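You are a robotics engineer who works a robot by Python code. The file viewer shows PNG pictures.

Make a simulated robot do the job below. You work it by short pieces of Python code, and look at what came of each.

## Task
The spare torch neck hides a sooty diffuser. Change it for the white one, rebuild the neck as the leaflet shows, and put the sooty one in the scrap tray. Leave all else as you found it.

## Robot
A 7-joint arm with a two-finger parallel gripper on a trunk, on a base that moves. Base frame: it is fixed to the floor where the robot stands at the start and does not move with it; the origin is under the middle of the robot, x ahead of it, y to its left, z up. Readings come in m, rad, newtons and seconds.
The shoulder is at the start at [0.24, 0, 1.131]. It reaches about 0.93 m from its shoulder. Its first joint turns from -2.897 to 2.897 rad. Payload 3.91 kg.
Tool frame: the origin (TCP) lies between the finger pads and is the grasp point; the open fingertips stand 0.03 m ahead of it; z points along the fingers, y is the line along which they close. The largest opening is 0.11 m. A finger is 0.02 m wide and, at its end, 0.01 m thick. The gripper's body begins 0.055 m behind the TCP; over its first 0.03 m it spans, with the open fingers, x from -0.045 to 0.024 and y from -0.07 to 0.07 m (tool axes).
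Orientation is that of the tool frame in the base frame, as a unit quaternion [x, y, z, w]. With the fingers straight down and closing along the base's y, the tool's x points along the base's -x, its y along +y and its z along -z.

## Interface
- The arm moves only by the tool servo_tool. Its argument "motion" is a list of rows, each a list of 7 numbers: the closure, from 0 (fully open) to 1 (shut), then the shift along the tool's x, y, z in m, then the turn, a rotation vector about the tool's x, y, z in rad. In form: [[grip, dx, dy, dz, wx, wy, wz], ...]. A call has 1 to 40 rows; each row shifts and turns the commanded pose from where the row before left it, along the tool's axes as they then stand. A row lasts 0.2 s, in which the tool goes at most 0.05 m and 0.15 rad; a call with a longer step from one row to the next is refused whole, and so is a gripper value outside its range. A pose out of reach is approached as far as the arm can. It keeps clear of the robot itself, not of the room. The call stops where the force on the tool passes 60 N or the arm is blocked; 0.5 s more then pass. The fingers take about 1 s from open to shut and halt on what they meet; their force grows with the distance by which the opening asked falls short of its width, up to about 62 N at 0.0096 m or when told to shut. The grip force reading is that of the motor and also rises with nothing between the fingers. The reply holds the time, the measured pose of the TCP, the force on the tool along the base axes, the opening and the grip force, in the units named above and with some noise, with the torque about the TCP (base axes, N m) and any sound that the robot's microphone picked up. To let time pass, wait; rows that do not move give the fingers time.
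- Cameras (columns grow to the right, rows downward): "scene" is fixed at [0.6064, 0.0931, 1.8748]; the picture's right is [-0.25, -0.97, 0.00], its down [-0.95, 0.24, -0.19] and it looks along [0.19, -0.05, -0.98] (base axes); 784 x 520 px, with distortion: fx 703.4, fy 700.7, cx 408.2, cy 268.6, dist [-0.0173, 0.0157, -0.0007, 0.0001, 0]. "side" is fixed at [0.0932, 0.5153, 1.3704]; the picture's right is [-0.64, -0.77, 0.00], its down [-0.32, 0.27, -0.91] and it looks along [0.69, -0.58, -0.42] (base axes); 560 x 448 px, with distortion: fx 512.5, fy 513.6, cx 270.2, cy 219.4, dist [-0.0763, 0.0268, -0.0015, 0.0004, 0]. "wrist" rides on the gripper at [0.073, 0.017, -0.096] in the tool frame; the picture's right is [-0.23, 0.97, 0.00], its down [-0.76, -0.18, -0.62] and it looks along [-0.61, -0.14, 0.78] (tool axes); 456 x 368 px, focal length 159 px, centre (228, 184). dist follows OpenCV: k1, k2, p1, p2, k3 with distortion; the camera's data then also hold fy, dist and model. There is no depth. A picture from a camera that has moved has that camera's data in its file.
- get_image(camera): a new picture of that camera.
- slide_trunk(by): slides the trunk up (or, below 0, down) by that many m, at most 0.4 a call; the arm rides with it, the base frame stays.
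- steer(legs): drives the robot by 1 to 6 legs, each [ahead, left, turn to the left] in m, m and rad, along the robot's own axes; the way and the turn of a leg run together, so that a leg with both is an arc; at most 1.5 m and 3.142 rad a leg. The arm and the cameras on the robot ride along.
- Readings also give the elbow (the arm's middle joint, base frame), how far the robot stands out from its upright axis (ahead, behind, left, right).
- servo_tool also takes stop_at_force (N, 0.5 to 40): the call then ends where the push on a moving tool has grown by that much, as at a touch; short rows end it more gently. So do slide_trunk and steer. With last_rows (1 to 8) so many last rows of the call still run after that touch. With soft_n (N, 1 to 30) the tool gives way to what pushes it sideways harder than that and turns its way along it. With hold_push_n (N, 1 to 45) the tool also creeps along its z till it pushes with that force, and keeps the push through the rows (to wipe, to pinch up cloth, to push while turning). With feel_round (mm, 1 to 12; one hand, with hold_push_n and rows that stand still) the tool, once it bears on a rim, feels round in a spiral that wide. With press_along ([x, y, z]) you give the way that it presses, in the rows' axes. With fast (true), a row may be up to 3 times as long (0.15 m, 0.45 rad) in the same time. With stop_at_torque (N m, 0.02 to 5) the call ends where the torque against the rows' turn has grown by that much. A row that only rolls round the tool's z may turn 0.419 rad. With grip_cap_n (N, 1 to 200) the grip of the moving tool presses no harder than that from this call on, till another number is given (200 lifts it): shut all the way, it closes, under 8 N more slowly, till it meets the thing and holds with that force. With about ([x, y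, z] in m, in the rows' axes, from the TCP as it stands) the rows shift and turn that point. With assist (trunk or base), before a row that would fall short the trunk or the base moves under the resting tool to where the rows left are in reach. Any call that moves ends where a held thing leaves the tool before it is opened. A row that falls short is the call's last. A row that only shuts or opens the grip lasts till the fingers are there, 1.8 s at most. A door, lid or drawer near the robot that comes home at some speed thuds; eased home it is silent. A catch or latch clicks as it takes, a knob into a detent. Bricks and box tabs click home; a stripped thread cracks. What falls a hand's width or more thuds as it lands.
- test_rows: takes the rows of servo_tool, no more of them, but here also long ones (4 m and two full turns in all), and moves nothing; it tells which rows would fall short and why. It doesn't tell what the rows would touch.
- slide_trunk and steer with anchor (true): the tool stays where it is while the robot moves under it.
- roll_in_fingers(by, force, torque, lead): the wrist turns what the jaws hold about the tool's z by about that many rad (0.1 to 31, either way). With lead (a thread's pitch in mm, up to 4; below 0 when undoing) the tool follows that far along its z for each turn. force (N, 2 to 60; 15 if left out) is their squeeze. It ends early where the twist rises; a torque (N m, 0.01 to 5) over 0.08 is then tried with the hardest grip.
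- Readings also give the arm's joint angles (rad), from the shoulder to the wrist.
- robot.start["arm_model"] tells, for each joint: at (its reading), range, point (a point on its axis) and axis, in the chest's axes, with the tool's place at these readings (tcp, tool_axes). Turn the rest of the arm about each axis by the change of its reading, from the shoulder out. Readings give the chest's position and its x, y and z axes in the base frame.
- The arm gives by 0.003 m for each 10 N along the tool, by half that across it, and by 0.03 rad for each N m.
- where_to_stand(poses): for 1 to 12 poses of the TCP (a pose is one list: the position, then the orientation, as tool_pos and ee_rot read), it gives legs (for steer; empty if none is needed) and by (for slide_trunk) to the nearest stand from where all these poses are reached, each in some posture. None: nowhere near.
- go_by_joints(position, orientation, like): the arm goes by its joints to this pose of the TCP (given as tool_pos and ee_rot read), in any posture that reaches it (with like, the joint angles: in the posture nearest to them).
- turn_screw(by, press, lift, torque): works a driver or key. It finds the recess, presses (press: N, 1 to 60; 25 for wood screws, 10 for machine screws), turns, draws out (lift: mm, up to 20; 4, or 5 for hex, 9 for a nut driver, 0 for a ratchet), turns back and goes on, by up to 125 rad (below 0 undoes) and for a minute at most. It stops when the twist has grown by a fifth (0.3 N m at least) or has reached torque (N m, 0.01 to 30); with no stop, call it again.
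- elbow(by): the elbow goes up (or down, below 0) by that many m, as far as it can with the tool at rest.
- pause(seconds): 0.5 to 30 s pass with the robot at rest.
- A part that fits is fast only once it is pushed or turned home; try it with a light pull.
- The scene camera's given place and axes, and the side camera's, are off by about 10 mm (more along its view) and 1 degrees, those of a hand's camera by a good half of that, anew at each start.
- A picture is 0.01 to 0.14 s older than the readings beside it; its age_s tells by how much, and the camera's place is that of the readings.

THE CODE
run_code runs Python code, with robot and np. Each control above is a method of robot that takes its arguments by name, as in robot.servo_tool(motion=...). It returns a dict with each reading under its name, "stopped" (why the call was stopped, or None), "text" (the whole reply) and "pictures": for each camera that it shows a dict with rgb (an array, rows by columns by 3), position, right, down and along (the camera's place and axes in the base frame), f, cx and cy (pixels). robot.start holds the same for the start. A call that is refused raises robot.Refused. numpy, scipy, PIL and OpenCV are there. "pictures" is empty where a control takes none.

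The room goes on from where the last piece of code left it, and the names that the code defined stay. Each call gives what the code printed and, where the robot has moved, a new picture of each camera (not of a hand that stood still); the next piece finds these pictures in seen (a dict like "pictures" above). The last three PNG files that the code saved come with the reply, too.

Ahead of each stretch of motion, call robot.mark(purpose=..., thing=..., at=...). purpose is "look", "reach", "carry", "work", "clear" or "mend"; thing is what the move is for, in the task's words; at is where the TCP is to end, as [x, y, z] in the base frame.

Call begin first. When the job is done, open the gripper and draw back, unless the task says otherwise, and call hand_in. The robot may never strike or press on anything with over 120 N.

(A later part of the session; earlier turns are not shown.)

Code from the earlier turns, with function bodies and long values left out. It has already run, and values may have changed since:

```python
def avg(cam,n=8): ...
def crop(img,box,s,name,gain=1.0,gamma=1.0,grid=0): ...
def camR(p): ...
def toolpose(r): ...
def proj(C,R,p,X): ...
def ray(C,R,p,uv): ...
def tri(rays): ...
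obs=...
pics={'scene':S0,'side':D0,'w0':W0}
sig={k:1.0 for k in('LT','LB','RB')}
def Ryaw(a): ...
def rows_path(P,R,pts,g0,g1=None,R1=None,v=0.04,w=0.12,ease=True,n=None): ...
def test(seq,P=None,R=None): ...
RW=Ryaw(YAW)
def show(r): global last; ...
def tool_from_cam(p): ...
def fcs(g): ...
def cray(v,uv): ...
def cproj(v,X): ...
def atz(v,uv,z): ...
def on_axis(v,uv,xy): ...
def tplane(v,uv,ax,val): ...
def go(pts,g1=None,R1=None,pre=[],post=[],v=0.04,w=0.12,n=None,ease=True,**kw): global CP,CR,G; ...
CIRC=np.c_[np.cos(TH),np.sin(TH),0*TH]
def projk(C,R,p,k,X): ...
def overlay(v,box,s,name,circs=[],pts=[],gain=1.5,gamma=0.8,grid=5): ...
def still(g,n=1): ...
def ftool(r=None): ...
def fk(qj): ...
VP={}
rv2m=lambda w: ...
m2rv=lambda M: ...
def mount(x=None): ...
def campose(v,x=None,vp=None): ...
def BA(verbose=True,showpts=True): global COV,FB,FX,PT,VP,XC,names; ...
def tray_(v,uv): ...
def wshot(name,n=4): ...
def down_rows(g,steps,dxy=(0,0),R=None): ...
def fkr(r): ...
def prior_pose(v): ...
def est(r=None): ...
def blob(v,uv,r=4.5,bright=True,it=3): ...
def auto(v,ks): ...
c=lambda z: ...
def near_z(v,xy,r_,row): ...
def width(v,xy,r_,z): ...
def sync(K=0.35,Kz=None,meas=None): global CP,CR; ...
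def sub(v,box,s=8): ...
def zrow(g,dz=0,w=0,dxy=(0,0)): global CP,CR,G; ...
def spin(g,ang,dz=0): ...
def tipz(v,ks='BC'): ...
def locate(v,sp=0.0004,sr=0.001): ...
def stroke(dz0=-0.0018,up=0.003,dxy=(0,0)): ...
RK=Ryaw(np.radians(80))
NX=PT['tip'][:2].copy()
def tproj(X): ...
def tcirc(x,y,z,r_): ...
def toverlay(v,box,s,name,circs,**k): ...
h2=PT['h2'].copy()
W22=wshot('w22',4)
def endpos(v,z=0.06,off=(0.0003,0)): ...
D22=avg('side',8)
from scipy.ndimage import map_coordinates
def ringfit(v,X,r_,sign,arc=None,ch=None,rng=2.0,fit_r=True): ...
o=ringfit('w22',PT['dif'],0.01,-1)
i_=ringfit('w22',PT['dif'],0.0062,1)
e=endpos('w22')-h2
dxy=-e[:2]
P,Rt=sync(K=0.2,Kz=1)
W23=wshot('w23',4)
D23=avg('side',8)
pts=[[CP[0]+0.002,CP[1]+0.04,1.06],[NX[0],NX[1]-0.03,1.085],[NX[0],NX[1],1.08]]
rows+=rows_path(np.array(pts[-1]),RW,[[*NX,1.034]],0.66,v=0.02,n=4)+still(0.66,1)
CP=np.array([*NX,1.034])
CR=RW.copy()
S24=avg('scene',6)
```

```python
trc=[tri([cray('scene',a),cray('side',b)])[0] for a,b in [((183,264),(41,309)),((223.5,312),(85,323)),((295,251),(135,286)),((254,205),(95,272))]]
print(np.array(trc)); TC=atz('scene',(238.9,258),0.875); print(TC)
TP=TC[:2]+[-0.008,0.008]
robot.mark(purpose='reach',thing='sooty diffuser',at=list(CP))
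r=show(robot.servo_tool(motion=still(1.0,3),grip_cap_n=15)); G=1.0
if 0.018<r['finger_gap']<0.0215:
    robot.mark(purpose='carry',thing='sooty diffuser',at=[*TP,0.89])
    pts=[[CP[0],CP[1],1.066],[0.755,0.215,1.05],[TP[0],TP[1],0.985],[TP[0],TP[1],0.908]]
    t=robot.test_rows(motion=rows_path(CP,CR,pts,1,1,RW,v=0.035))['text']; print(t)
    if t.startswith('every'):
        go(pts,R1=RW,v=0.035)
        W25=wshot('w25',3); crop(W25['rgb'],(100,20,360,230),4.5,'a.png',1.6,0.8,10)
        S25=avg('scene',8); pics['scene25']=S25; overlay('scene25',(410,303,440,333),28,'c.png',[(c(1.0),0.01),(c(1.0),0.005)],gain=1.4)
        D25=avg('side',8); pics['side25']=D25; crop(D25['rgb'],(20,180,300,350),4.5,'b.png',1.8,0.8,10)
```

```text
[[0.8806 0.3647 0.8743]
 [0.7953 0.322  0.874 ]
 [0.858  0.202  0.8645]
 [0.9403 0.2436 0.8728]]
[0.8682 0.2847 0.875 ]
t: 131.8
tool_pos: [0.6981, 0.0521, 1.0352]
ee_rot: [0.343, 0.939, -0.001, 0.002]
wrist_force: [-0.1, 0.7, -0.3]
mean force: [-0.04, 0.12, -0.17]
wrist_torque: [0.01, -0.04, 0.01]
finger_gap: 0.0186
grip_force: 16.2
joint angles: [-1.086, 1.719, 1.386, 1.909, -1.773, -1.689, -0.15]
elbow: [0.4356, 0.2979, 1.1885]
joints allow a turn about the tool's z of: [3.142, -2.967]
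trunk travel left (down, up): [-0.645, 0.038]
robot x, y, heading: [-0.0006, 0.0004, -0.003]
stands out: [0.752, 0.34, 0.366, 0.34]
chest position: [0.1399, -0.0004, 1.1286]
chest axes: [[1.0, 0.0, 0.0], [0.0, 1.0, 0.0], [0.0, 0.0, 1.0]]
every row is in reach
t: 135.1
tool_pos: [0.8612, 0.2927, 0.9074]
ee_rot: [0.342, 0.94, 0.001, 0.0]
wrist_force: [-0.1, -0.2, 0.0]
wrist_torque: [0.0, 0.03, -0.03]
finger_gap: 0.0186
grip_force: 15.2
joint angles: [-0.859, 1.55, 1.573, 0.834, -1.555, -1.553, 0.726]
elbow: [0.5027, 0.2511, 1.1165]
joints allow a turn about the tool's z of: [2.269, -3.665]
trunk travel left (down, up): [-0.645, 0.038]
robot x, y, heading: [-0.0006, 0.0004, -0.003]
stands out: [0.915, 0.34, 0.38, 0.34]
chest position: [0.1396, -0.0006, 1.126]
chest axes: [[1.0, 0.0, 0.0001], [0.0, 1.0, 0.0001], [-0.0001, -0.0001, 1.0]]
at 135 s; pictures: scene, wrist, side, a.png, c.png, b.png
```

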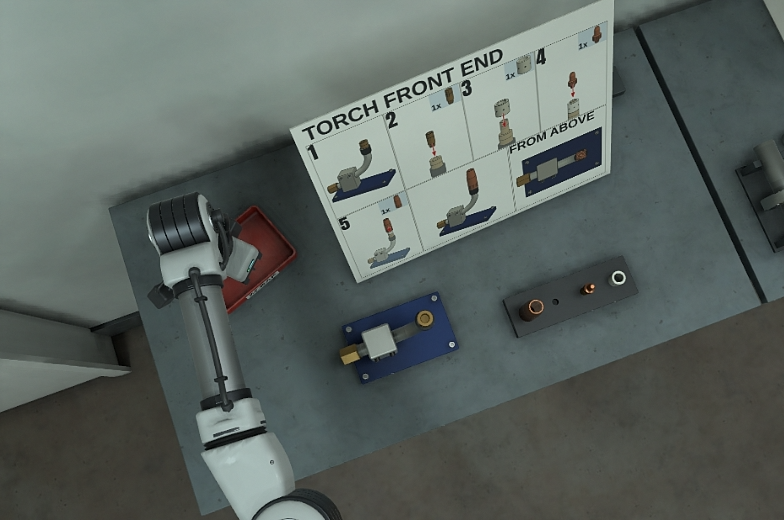

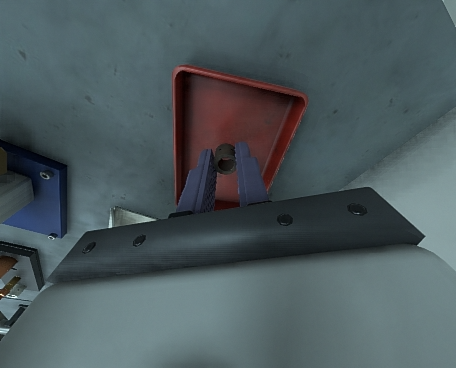

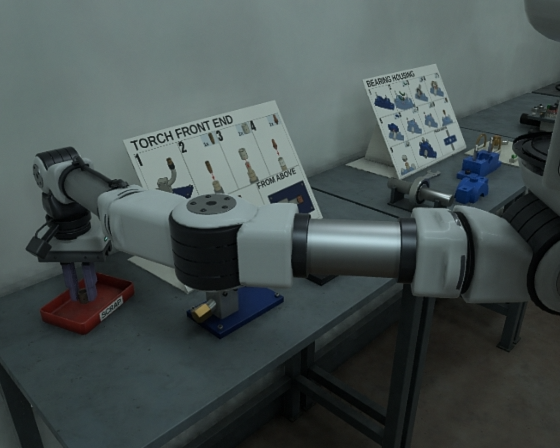

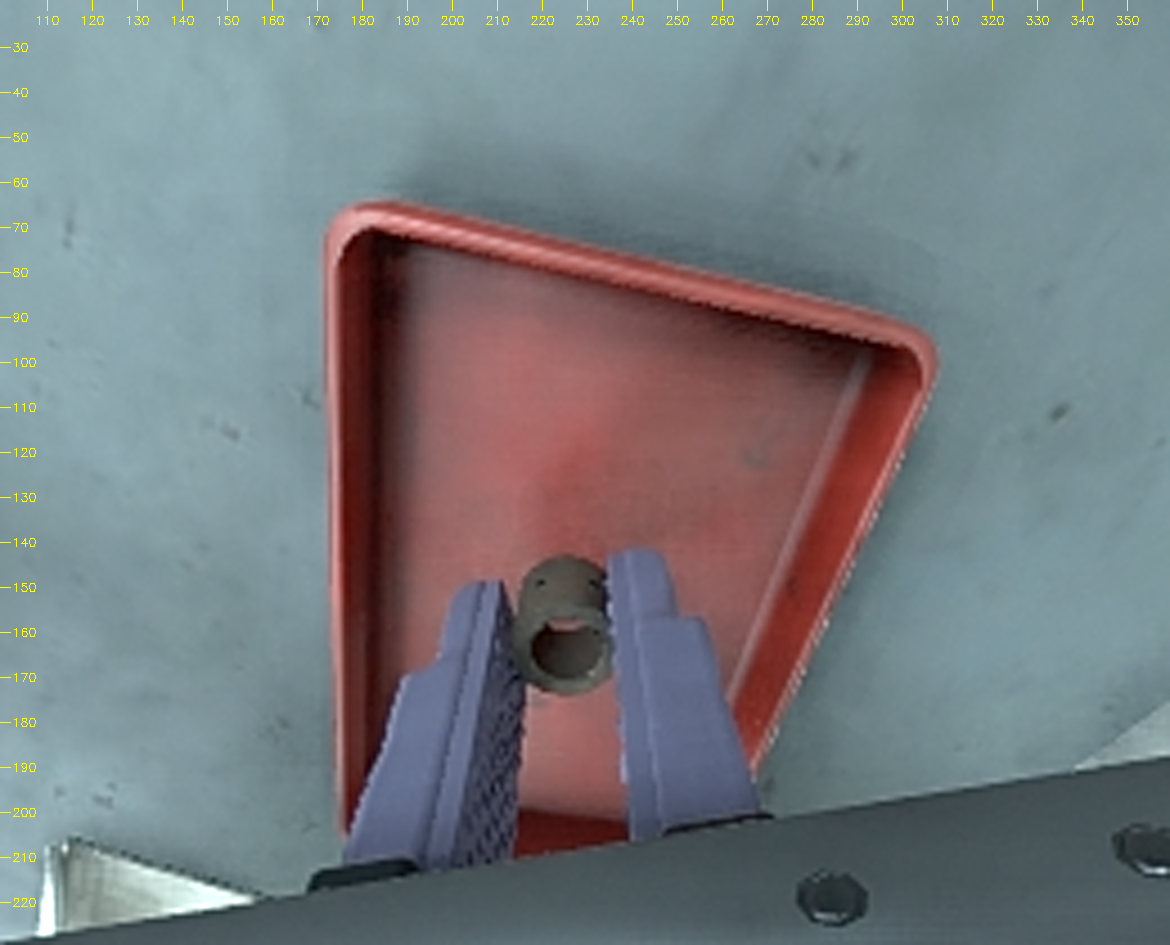

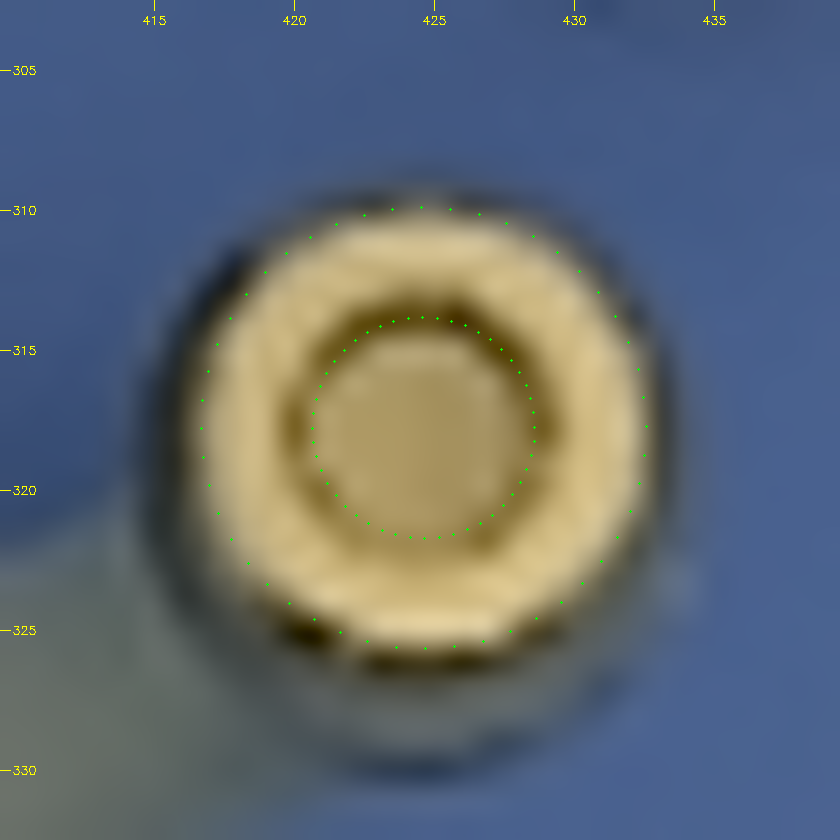

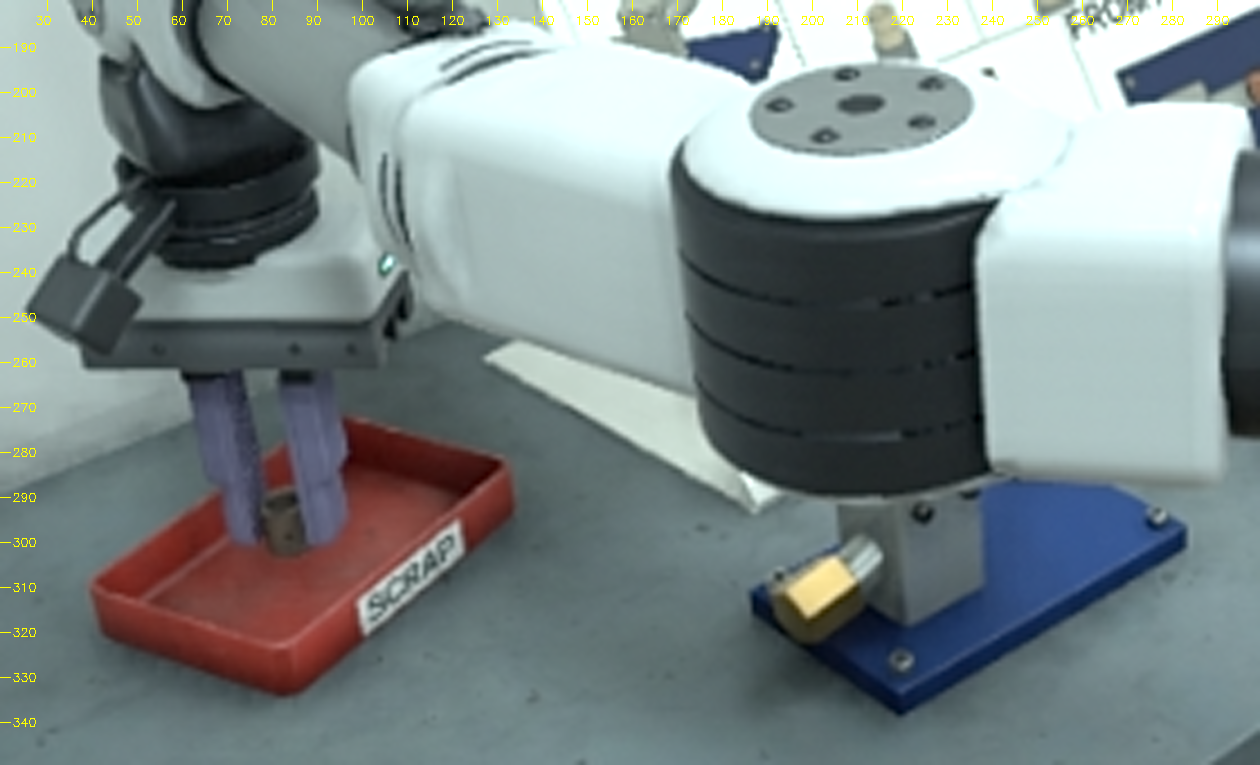

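```python
sync(meas=VP['w25'])
r=show(robot.servo_tool(motion=down_rows(1,[0.005]*3+[0.0015]*8),stop_at_force=3))
sync(K=0.2,Kz=1)
```

```text
est [0.8613 0.2931 0.9095] minus cmd (mm) [1.1 0.4 1.5] rot [ 0.0019 -0.0013 -0.0023]
t: 137.3
tool_pos: [0.8615, 0.293, 0.8902]
ee_rot: [0.342, 0.94, 0.001, 0.001]
wrist_force: [-0.7, 0.2, 0.3]
wrist_torque: [-0.03, 0.0, 0.01]
finger_gap: 0.0186
grip_force: 16.4
joint angles: [-0.86, 1.522, 1.573, 0.838, -1.534, -1.534, 0.721]
elbow: [0.4999, 0.249, 1.1077]
joints allow a turn about the tool's z of: [2.269, -3.665]
trunk travel left (down, up): [-0.641, 0.041]
robot x, y, heading: [-0.0006, 0.0004, -0.003]
stands out: [0.915, 0.34, 0.379, 0.34]
chest position: [0.1396, -0.0005, 1.1259]
chest axes: [[1.0, 0.0, 0.0001], [0.0, 1.0, 0.0], [-0.0001, 0.0, 1.0]]
stopped in row 9: the force on the tool changed by as much as was asked; the commanded pose now lies on the row's line, as far along as the tool got
est [0.8609 0.2924 0.8897] minus cmd (mm) [  0.3  -0.5 -18.9] rot [ 0.0009 -0.0018 -0.0004]
at 137 s; pictures: scene, wrist, side
```

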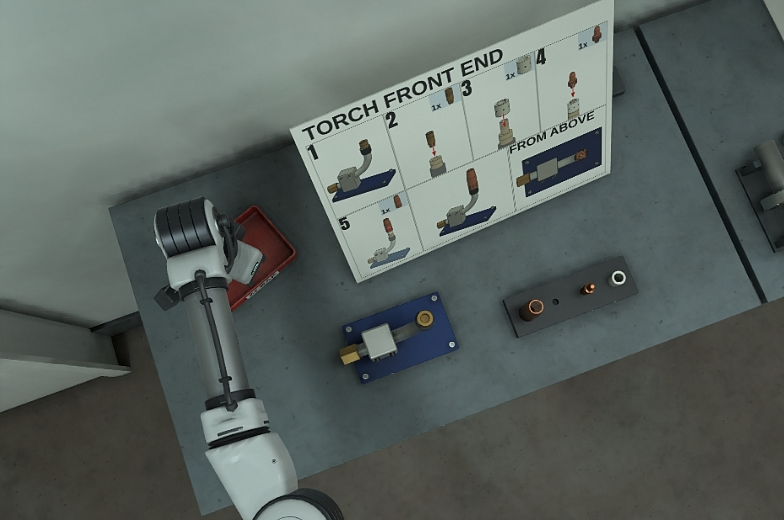

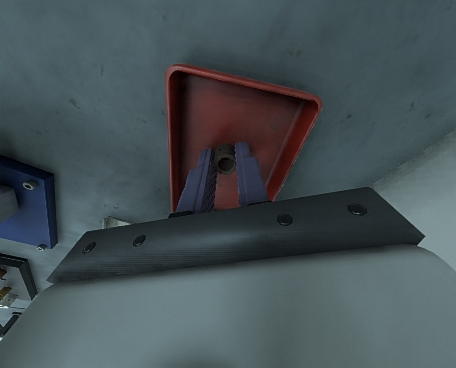

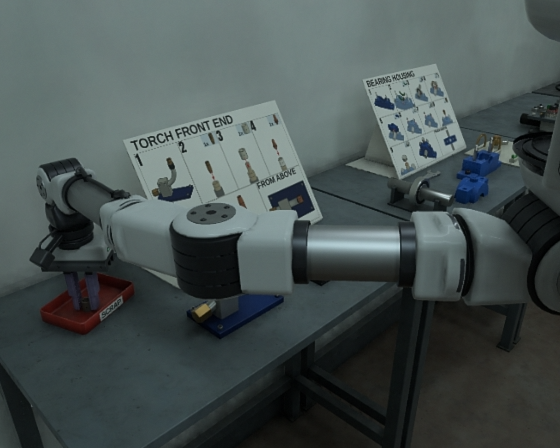

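```python
DW=PT['dif'].copy()
robot.mark(purpose='clear',thing='sooty diffuser',at=[CP[0],CP[1],0.95])
G=0.68
go([[CP[0],CP[1],0.95]],pre=still(0.68,2),n=3,ease=False)
robot.mark(purpose='reach',thing='white diffuser',at=[DW[0],DW[1],0.899])
pts=[[0.83,0.275,1.02],[0.74,0.19,1.07],[0.70,0.0,1.07],[DW[0],DW[1]+0.03,1.02],[DW[0],DW[1],0.965]]
rows=rows_path(CP,CR,pts,0.68,0.68,RW,v=0.045)[:]; 
rows=rows_path(CP,CR,pts+[[DW[0],DW[1],0.93]],0.68,0.68,RW,v=0.042)+rows_path(np.array([DW[0],DW[1],0.93]),RW,[[DW[0],DW[1],0.899]],0.68,n=3,ease=False)+still(0.68,1)
t=robot.test_rows(motion=rows)['text']; print(len(rows),t)
if t.startswith('every'):
    show(robot.servo_tool(motion=rows)); CP=np.array([DW[0],DW[1],0.899]); CR=RW.copy()
    W26=wshot('w26',4)
    print(ringfit('w26',DW,0.0097,-1),ringfit('w26',DW,0.0064,1))
    overlay('w26',(150,60,300,200),7,'a.png',[(DW,0.0097),(DW,0.0064),([*DW[:2],0.8644],0.0097)],[PT['r3']],gain=1.3)
```

```text
t: 139.2
tool_pos: [0.8602, 0.2932, 0.9489]
ee_rot: [0.342, 0.94, 0.001, 0.001]
wrist_force: [0.7, 0.0, 0.5]
wrist_torque: [0.0, 0.01, -0.02]
finger_gap: 0.0347
grip_force: 0.1
joint angles: [-0.859, 1.59, 1.515, 0.836, -1.546, -1.621, 0.724]
elbow: [0.5011, 0.2463, 1.1331]
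joints allow a turn about the tool's z of: [2.269, -3.665]
trunk travel left (down, up): [-0.641, 0.041]
robot x, y, heading: [-0.0006, 0.0004, -0.003]
stands out: [0.915, 0.34, 0.38, 0.34]
chest position: [0.1397, -0.0005, 1.126]
chest axes: [[1.0, 0.0, 0.0], [0.0, 1.0, 0.0], [0.0, 0.0, 1.0]]
23 every row is in reach
t: 143.9
tool_pos: [0.6949, -0.2353, 0.897]
ee_rot: [0.342, 0.94, 0.001, 0.001]
wrist_force: [0.0, -0.5, -0.6]
wrist_torque: [-0.01, 0.0, -0.01]
finger_gap: 0.0347
grip_force: 0.0
joint angles: [-0.394, 1.644, 1.682, 1.765, -1.618, -1.449, -0.663]
elbow: [0.584, 0.1063, 1.1445]
joints allow a turn about the tool's z of: [3.665, -2.269]
trunk travel left (down, up): [-0.641, 0.041]
robot x, y, heading: [-0.0006, 0.0004, -0.003]
stands out: [0.748, 0.34, 0.34, 0.34]
chest position: [0.1404, 0.0002, 1.1221]
chest axes: [[1.0, 0.0, 0.0], [0.0, 1.0, 0.0], [0.0, 0.0, 1.0]]
(array([224.4854, 165.9688]), array([-0.1 ,  0.54,  0.48]), 48) (array([224.4296, 165.8345]), array([-0.16,  0.14,  0.19]), 48)
at 144 s; pictures: scene, wrist, side, a.png
```

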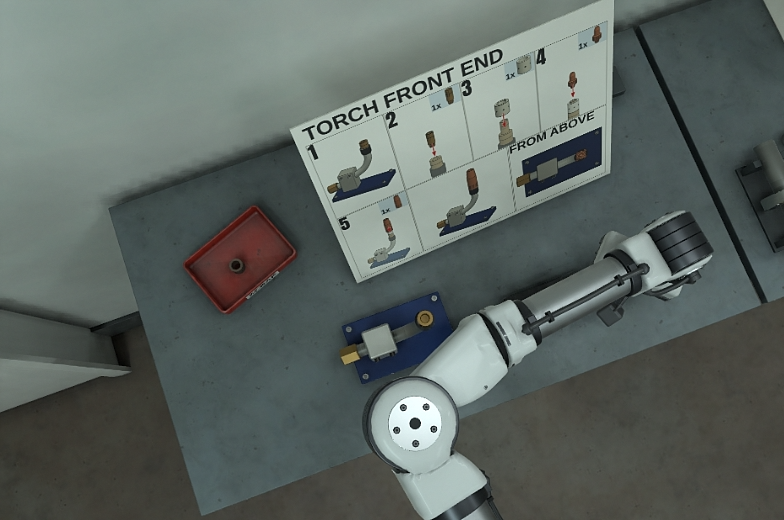

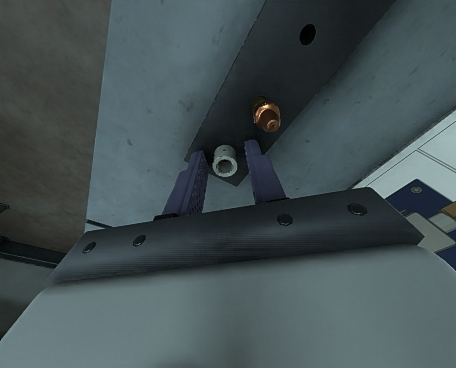

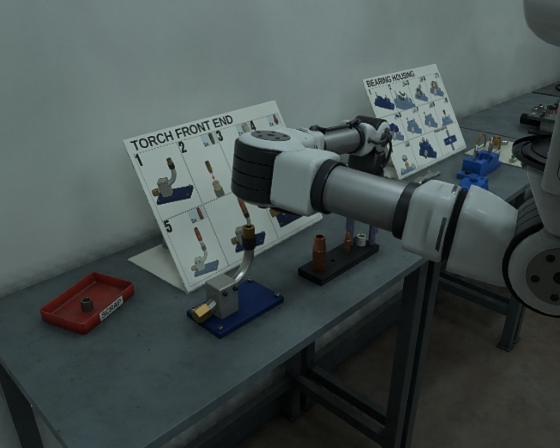

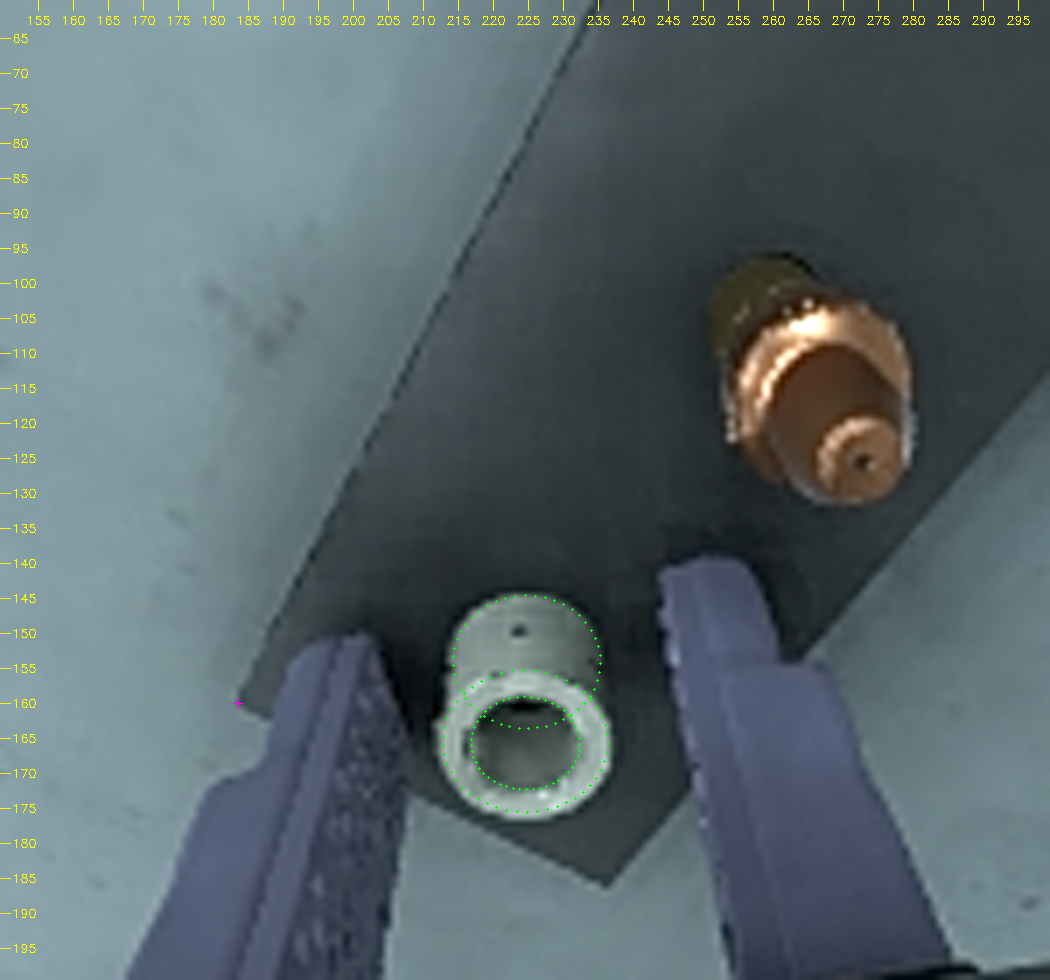

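```python
obs['w26']=dict(dif=tuple(projk(*campose('w26'),W26,'dif',DW)+np.array([-0.13,0.34])),r3=(183.3,160.3))
obs['w26']['h1']=tuple(ringfit('w26',PT['h1'],0.0045,1,rng=2.5)[0]); print(obs['w26'],cproj('w26',PT['h1']))
locate('w26'); P,Rt=sync(meas=VP['w26']); print('diffuser in tool',Rt.T@(DW-P))
robot.mark(purpose='reach',thing='white diffuser',at=[DW[0],DW[1],0.899])
r=go([[DW[0],DW[1],0.899]],g1=0.72,n=1,post=still(1.0,3),grip_cap_n=15)
W27=wshot('w27',4)
if 0.018<r['finger_gap']<0.0205:
    sync(K=0.2,meas=VP['w27'])
    robot.mark(purpose='carry',thing='white diffuser',at=[*NX,1.035])
    pts=[[CP[0],CP[1],0.975],[0.696,-0.14,1.05],[NX[0],NX[1]-0.02,1.075],[NX[0],NX[1],1.066]]
    rows=rows_path(CP,CR,pts,1,1,RW,v=0.035)+rows_path(np.array(pts[-1]),RW,[[*NX,1.043]],1,n=3,ease=False)+still(1,1)
    show(robot.servo_tool(motion=rows)); CP=np.array([*NX,1.043]); CR=RW.copy()
    W28=wshot('w28',5); auto('w28','ACD'); locate('w28'); sync(meas=VP['w28'])
    toverlay('w28',(200,120,255,185),18,'a.png',[((0,0,0.0148),0.0097),((0,0,0.0148),0.0064),((0,0,0.0346),0.0097)],wc=[(c(1.0),0.01),(c(0.98),0.01)],gain=1.6)
    toverlay('w27',(200,120,255,185),18,'b.png',[((0,0,0.0148),0.0097),((0,0,0.0148),0.0064),((0,0,0.0346),0.0097)],gain=1.6)
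```

```text
{'dif': (np.float64(224.4516804614874), np.float64(165.74159905783694)), 'r3': (183.3, 160.3), 'h1': (np.float64(306.98125256585286), np.float64(34.52753898159879))} [[304.6572  36.5783]]
est [ 0.694  -0.2373  0.8974] minus cmd (mm) [ 0.   0.6 -1.6] rot [ 0.0015 -0.0022 -0.0017]
diffuser in tool [-0.0004 -0.0005  0.0133]
t: 146.1
tool_pos: [0.6932, -0.2366, 0.8993]
ee_rot: [0.342, 0.94, 0.001, 0.001]
wrist_force: [-0.2, 1.1, -0.5]
mean force: [0.0, 0.06, -0.19]
wrist_torque: [0.01, 0.0, -0.02]
finger_gap: 0.0188
grip_force: 13.1
joint angles: [-0.393, 1.644, 1.679, 1.765, -1.62, -1.45, -0.665]
elbow: [0.5869, 0.104, 1.1437]
joints allow a turn about the tool's z of: [3.665, -2.269]
trunk travel left (down, up): [-0.641, 0.041]
robot x, y, heading: [-0.0006, 0.0004, -0.003]
stands out: [0.748, 0.34, 0.34, 0.34]
chest position: [0.1404, 0.0002, 1.1221]
chest axes: [[1.0, 0.0, 0.0], [0.0, 1.0, 0.0], [0.0, 0.0, 1.0]]
est [ 0.6932 -0.2377  0.9006] minus cmd (mm) [-0.8  0.2  1.6] rot [ 0.0006 -0.0013 -0.0008]
t: 150.0
tool_pos: [0.6995, 0.0524, 1.0422]
ee_rot: [0.343, 0.939, 0.0, -0.002]
wrist_force: [-0.5, -0.3, 0.4]
wrist_torque: [0.04, -0.01, 0.01]
finger_gap: 0.0188
grip_force: 13.0
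joint angles: [-1.079, 1.737, 1.381, 1.892, -1.792, -1.698, -0.143]
elbow: [0.4417, 0.297, 1.1957]
joints allow a turn about the tool's z of: [3.142, -2.967]
trunk travel left (down, up): [-0.646, 0.036]
robot x, y, heading: [-0.0006, 0.0004, -0.003]
stands out: [0.754, 0.34, 0.364, 0.34]
chest position: [0.1394, 0.0003, 1.1283]
chest axes: [[1.0, 0.0, 0.0], [0.0, 1.0, 0.0], [0.0, 0.0, 1.0]]
w28 A (288.68, 59.56) [ 0.56 -0.39]
w28 C (197.84, 116.58) [ 0.09 -0.18]
w28 D (245.57, 18.92) [ 0.61 -0.85]
est [0.6994 0.052  1.0429] minus cmd (mm) [ 0.6 -1.  -0.1] rot [ 0.0005  0.0041 -0.0015]
at 150 s; pictures: scene, wrist, side, a.png, b.png
```

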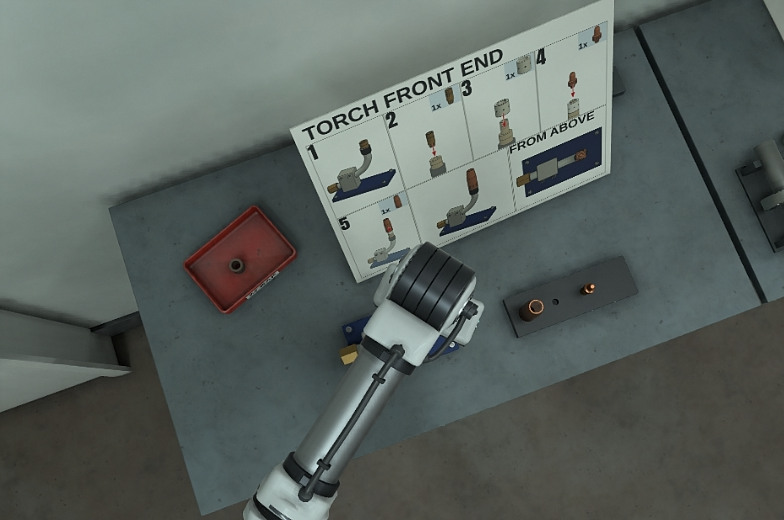

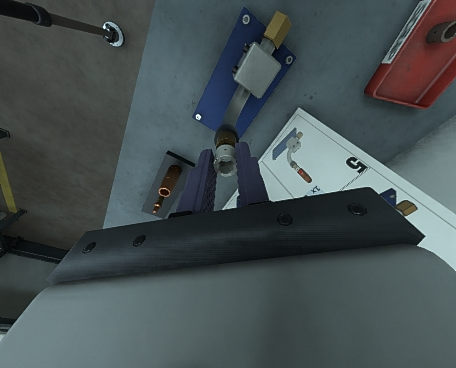

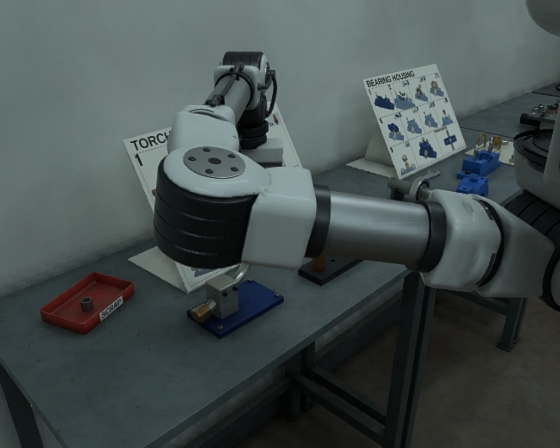

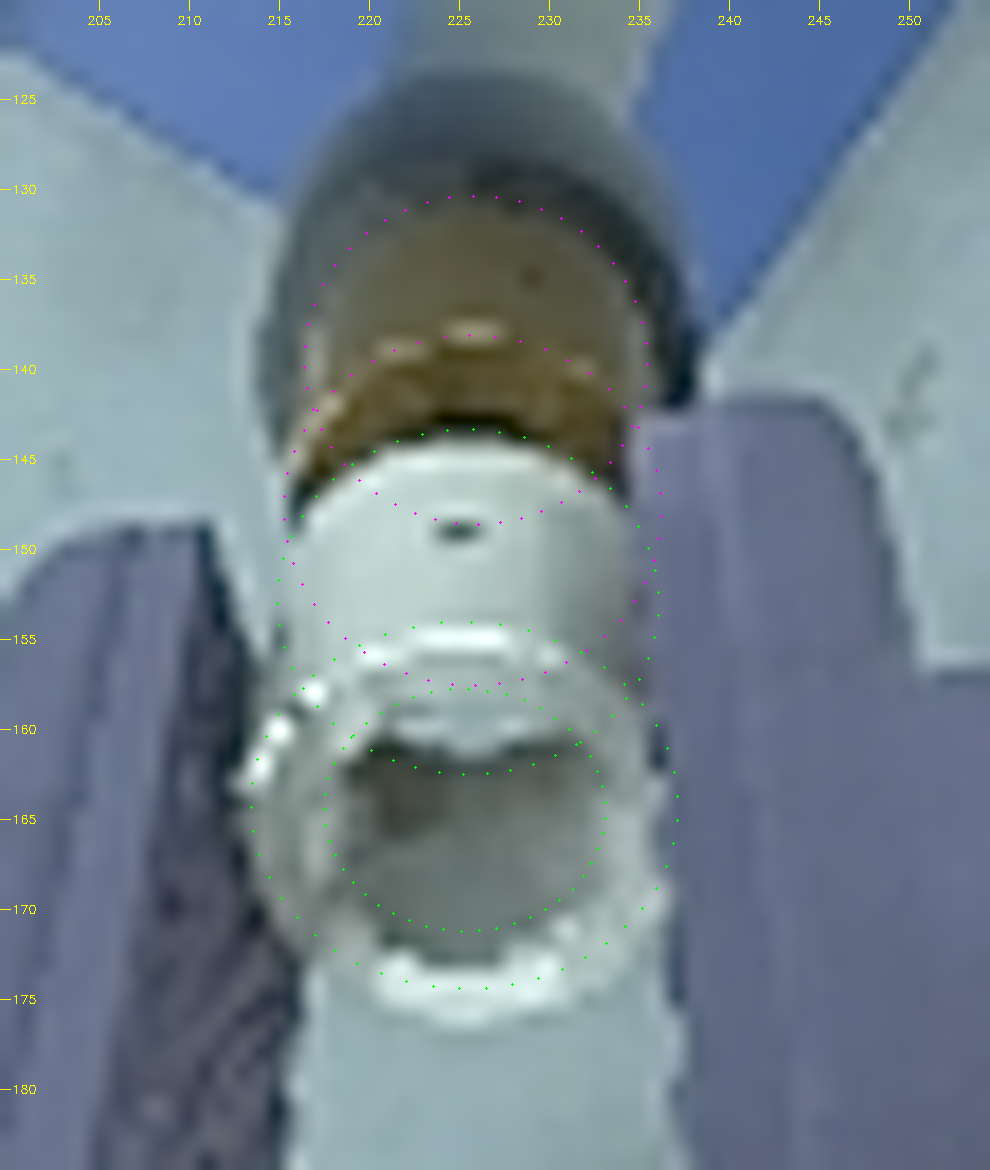

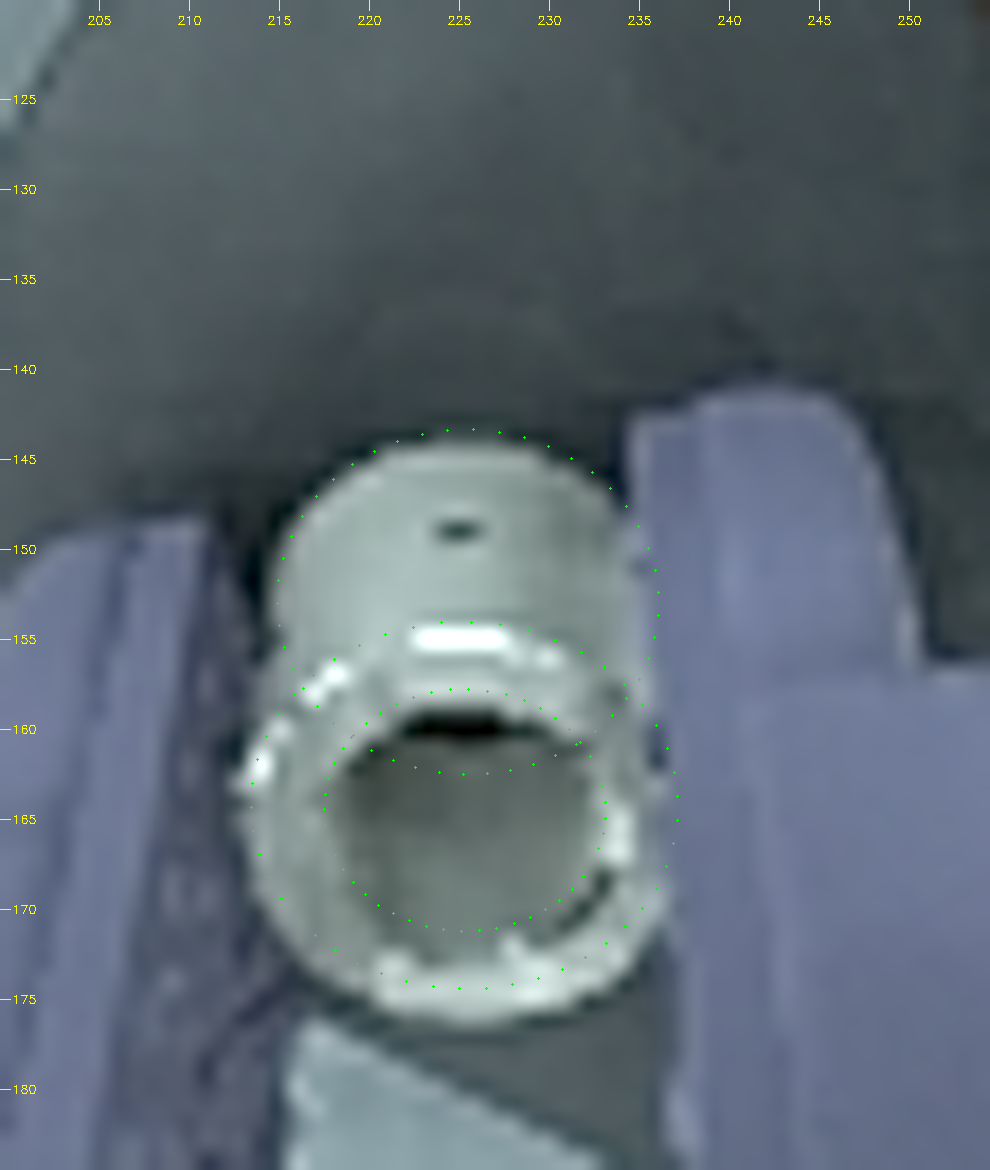

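```python
DOFF=np.array([-0.00045,0,0.0337])
def dend(v): P,Rt=VP[v]; return P+Rt@DOFF
e=dend('w28')-c(1.0); print(e*1e3)
rows=[zrow(1,-0.003,0,-e[:2]*0.6),zrow(1,-0.003,0,-e[:2]*0.4),zrow(1,-0.0012),zrow(1)]
show(robot.servo_tool(motion=rows))
W29=wshot('w29',5); auto('w29','ACD'); locate('w29'); sync(K=0.15,meas=VP['w29']); print((dend('w29')-c(1.0))*1e3)
toverlay('w29',(200,120,255,185),18,'a.png',[((-0.00045,0,0.0139),0.0097),((-0.00045,0,0.0337),0.0095)],wc=[(c(1.0),0.01),(c(0.98),0.01)],gain=1.6)
```

```text
[ 0.8548 -1.2593  9.1726]
t: 150.9
tool_pos: [0.6984, 0.0545, 1.0337]
ee_rot: [0.343, 0.939, 0.0, -0.001]
wrist_force: [-0.1, 0.2, 0.5]
wrist_torque: [-0.03, 0.01, -0.03]
finger_gap: 0.0188
grip_force: 12.4
joint angles: [-1.084, 1.726, 1.391, 1.901, -1.778, -1.691, -0.143]
elbow: [0.4372, 0.299, 1.191]
joints allow a turn about the tool's z of: [3.142, -2.967]
trunk travel left (down, up): [-0.646, 0.036]
robot x, y, heading: [-0.0006, 0.0004, -0.003]
stands out: [0.754, 0.34, 0.366, 0.34]
chest position: [0.1394, 0.0003, 1.1283]
chest axes: [[1.0, 0.0, 0.0], [0.0, 1.0, 0.0], [0.0, 0.0, 1.0]]
w29 A (289.79, 61.15) [0.65 0.11]
w29 C (196.97, 119.0) [0.11 0.19]
w29 D (245.7, 19.84) [ 0.73 -0.11]
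est [0.6985 0.0535 1.0356] minus cmd (mm) [ 0.4 -0.4 -0.2] rot [ 0.0007  0.0014 -0.0013]
[-0.0041  0.2473  1.8908]
at 151 s; pictures: scene, wrist, side, a.png
```

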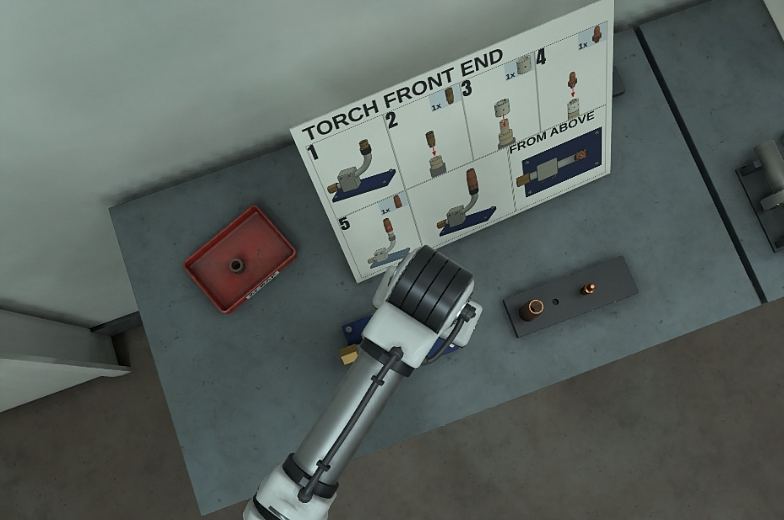

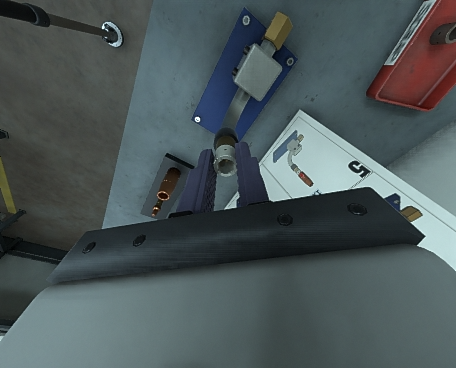

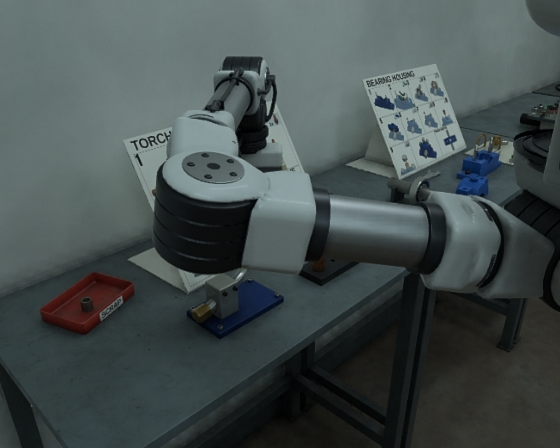

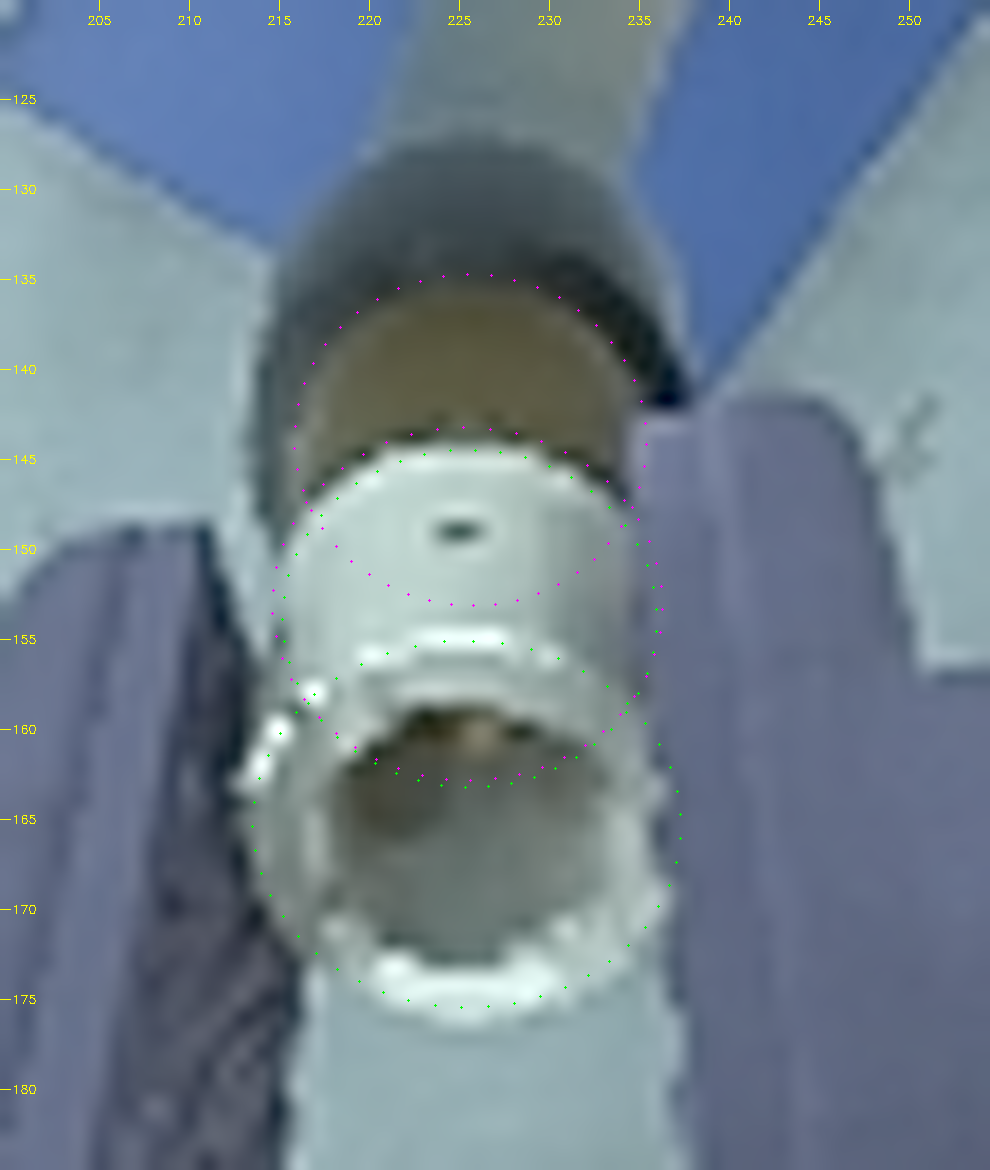

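```python
r=show(robot.servo_tool(motion=down_rows(1,[0.0008]*7,(0.00025,-0.0003)),stop_at_force=2.5)); CP[:2]+=[0.00025,-0.0003]
W30=wshot('w30',5); auto('w30','ACD'); locate('w30'); sync(K=0.15,Kz=1,meas=VP['w30']); print((dend('w30')-c(1.0))*1e3)
toverlay('w30',(200,120,255,185),18,'a.png',[((-0.00045,0,0.0139),0.0097),((-0.00045,0,0.0337),0.0095)],wc=[(c(1.0),0.01),(c(0.98),0.01)],gain=1.6)
def edge_row(v,col,r0,r1,ch,sign):
    g=pics[v]['rgb']@np.array(ch,np.float32); s=np.arange(r0,r1,0.05); pr=np.mean([map_coordinates(g,[s,s*0+col+dc],order=3) for dc in(-1,0,1)],0); return s[(sign*np.gradient(pr)).argmax()]
for v in('w7','w24','w28','w29','w30'):
    u=cproj(v,np.array(c(0.98))+0.01*CIRC); j=u[:,1].argmin(); print(v,u[j],edge_row(v,u[j,0],u[j,1]-2.5,u[j,1]+2.5,(1,0,-1),1)-u[j,1])
```

```text
t: 152.5
tool_pos: [0.6991, 0.0536, 1.0327]
ee_rot: [0.343, 0.939, 0.0, -0.002]
wrist_force: [-0.7, 0.1, 0.1]
wrist_torque: [-0.01, -0.01, 0.05]
finger_gap: 0.0188
grip_force: 13.3
joint angles: [-1.084, 1.723, 1.395, 1.902, -1.775, -1.688, -0.145]
elbow: [0.4397, 0.2976, 1.1893]
joints allow a turn about the tool's z of: [3.142, -2.967]
trunk travel left (down, up): [-0.644, 0.038]
robot x, y, heading: [-0.0006, 0.0004, -0.003]
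stands out: [0.754, 0.34, 0.366, 0.34]
chest position: [0.1394, 0.0003, 1.1283]
chest axes: [[1.0, 0.0, 0.0], [0.0, 1.0, 0.0], [0.0, 0.0, 1.0]]
stopped in row 5: the force on the tool changed by as much as was asked; the commanded pose now lies on the row's line, as far along as the tool got
w30 A (290.53, 60.79) [ 0.39 -0.27]
w30 C (196.55, 119.39) [-0.09  0.05]
w30 D (245.8, 19.09) [ 0.33 -0.21]
est [0.6989 0.0533 1.0323] minus cmd (mm) [ 0.5 -0.2 -3.5] rot [ 0.0009  0.0023 -0.0003]
[ 0.4246  0.0747 -1.442 ]
w7 [225.0643 123.815 ] 0.6999999999998181
w24 [226.5842 133.8159] 0.6000000000007049
w28 [225.7841 130.4004] 0.6499999999998067
w29 [225.4769 134.7537] 0.8000000000007503
w30 [225.218  135.6649] 0.9000000000007731
at 153 s; pictures: scene, wrist, side, a.png
```

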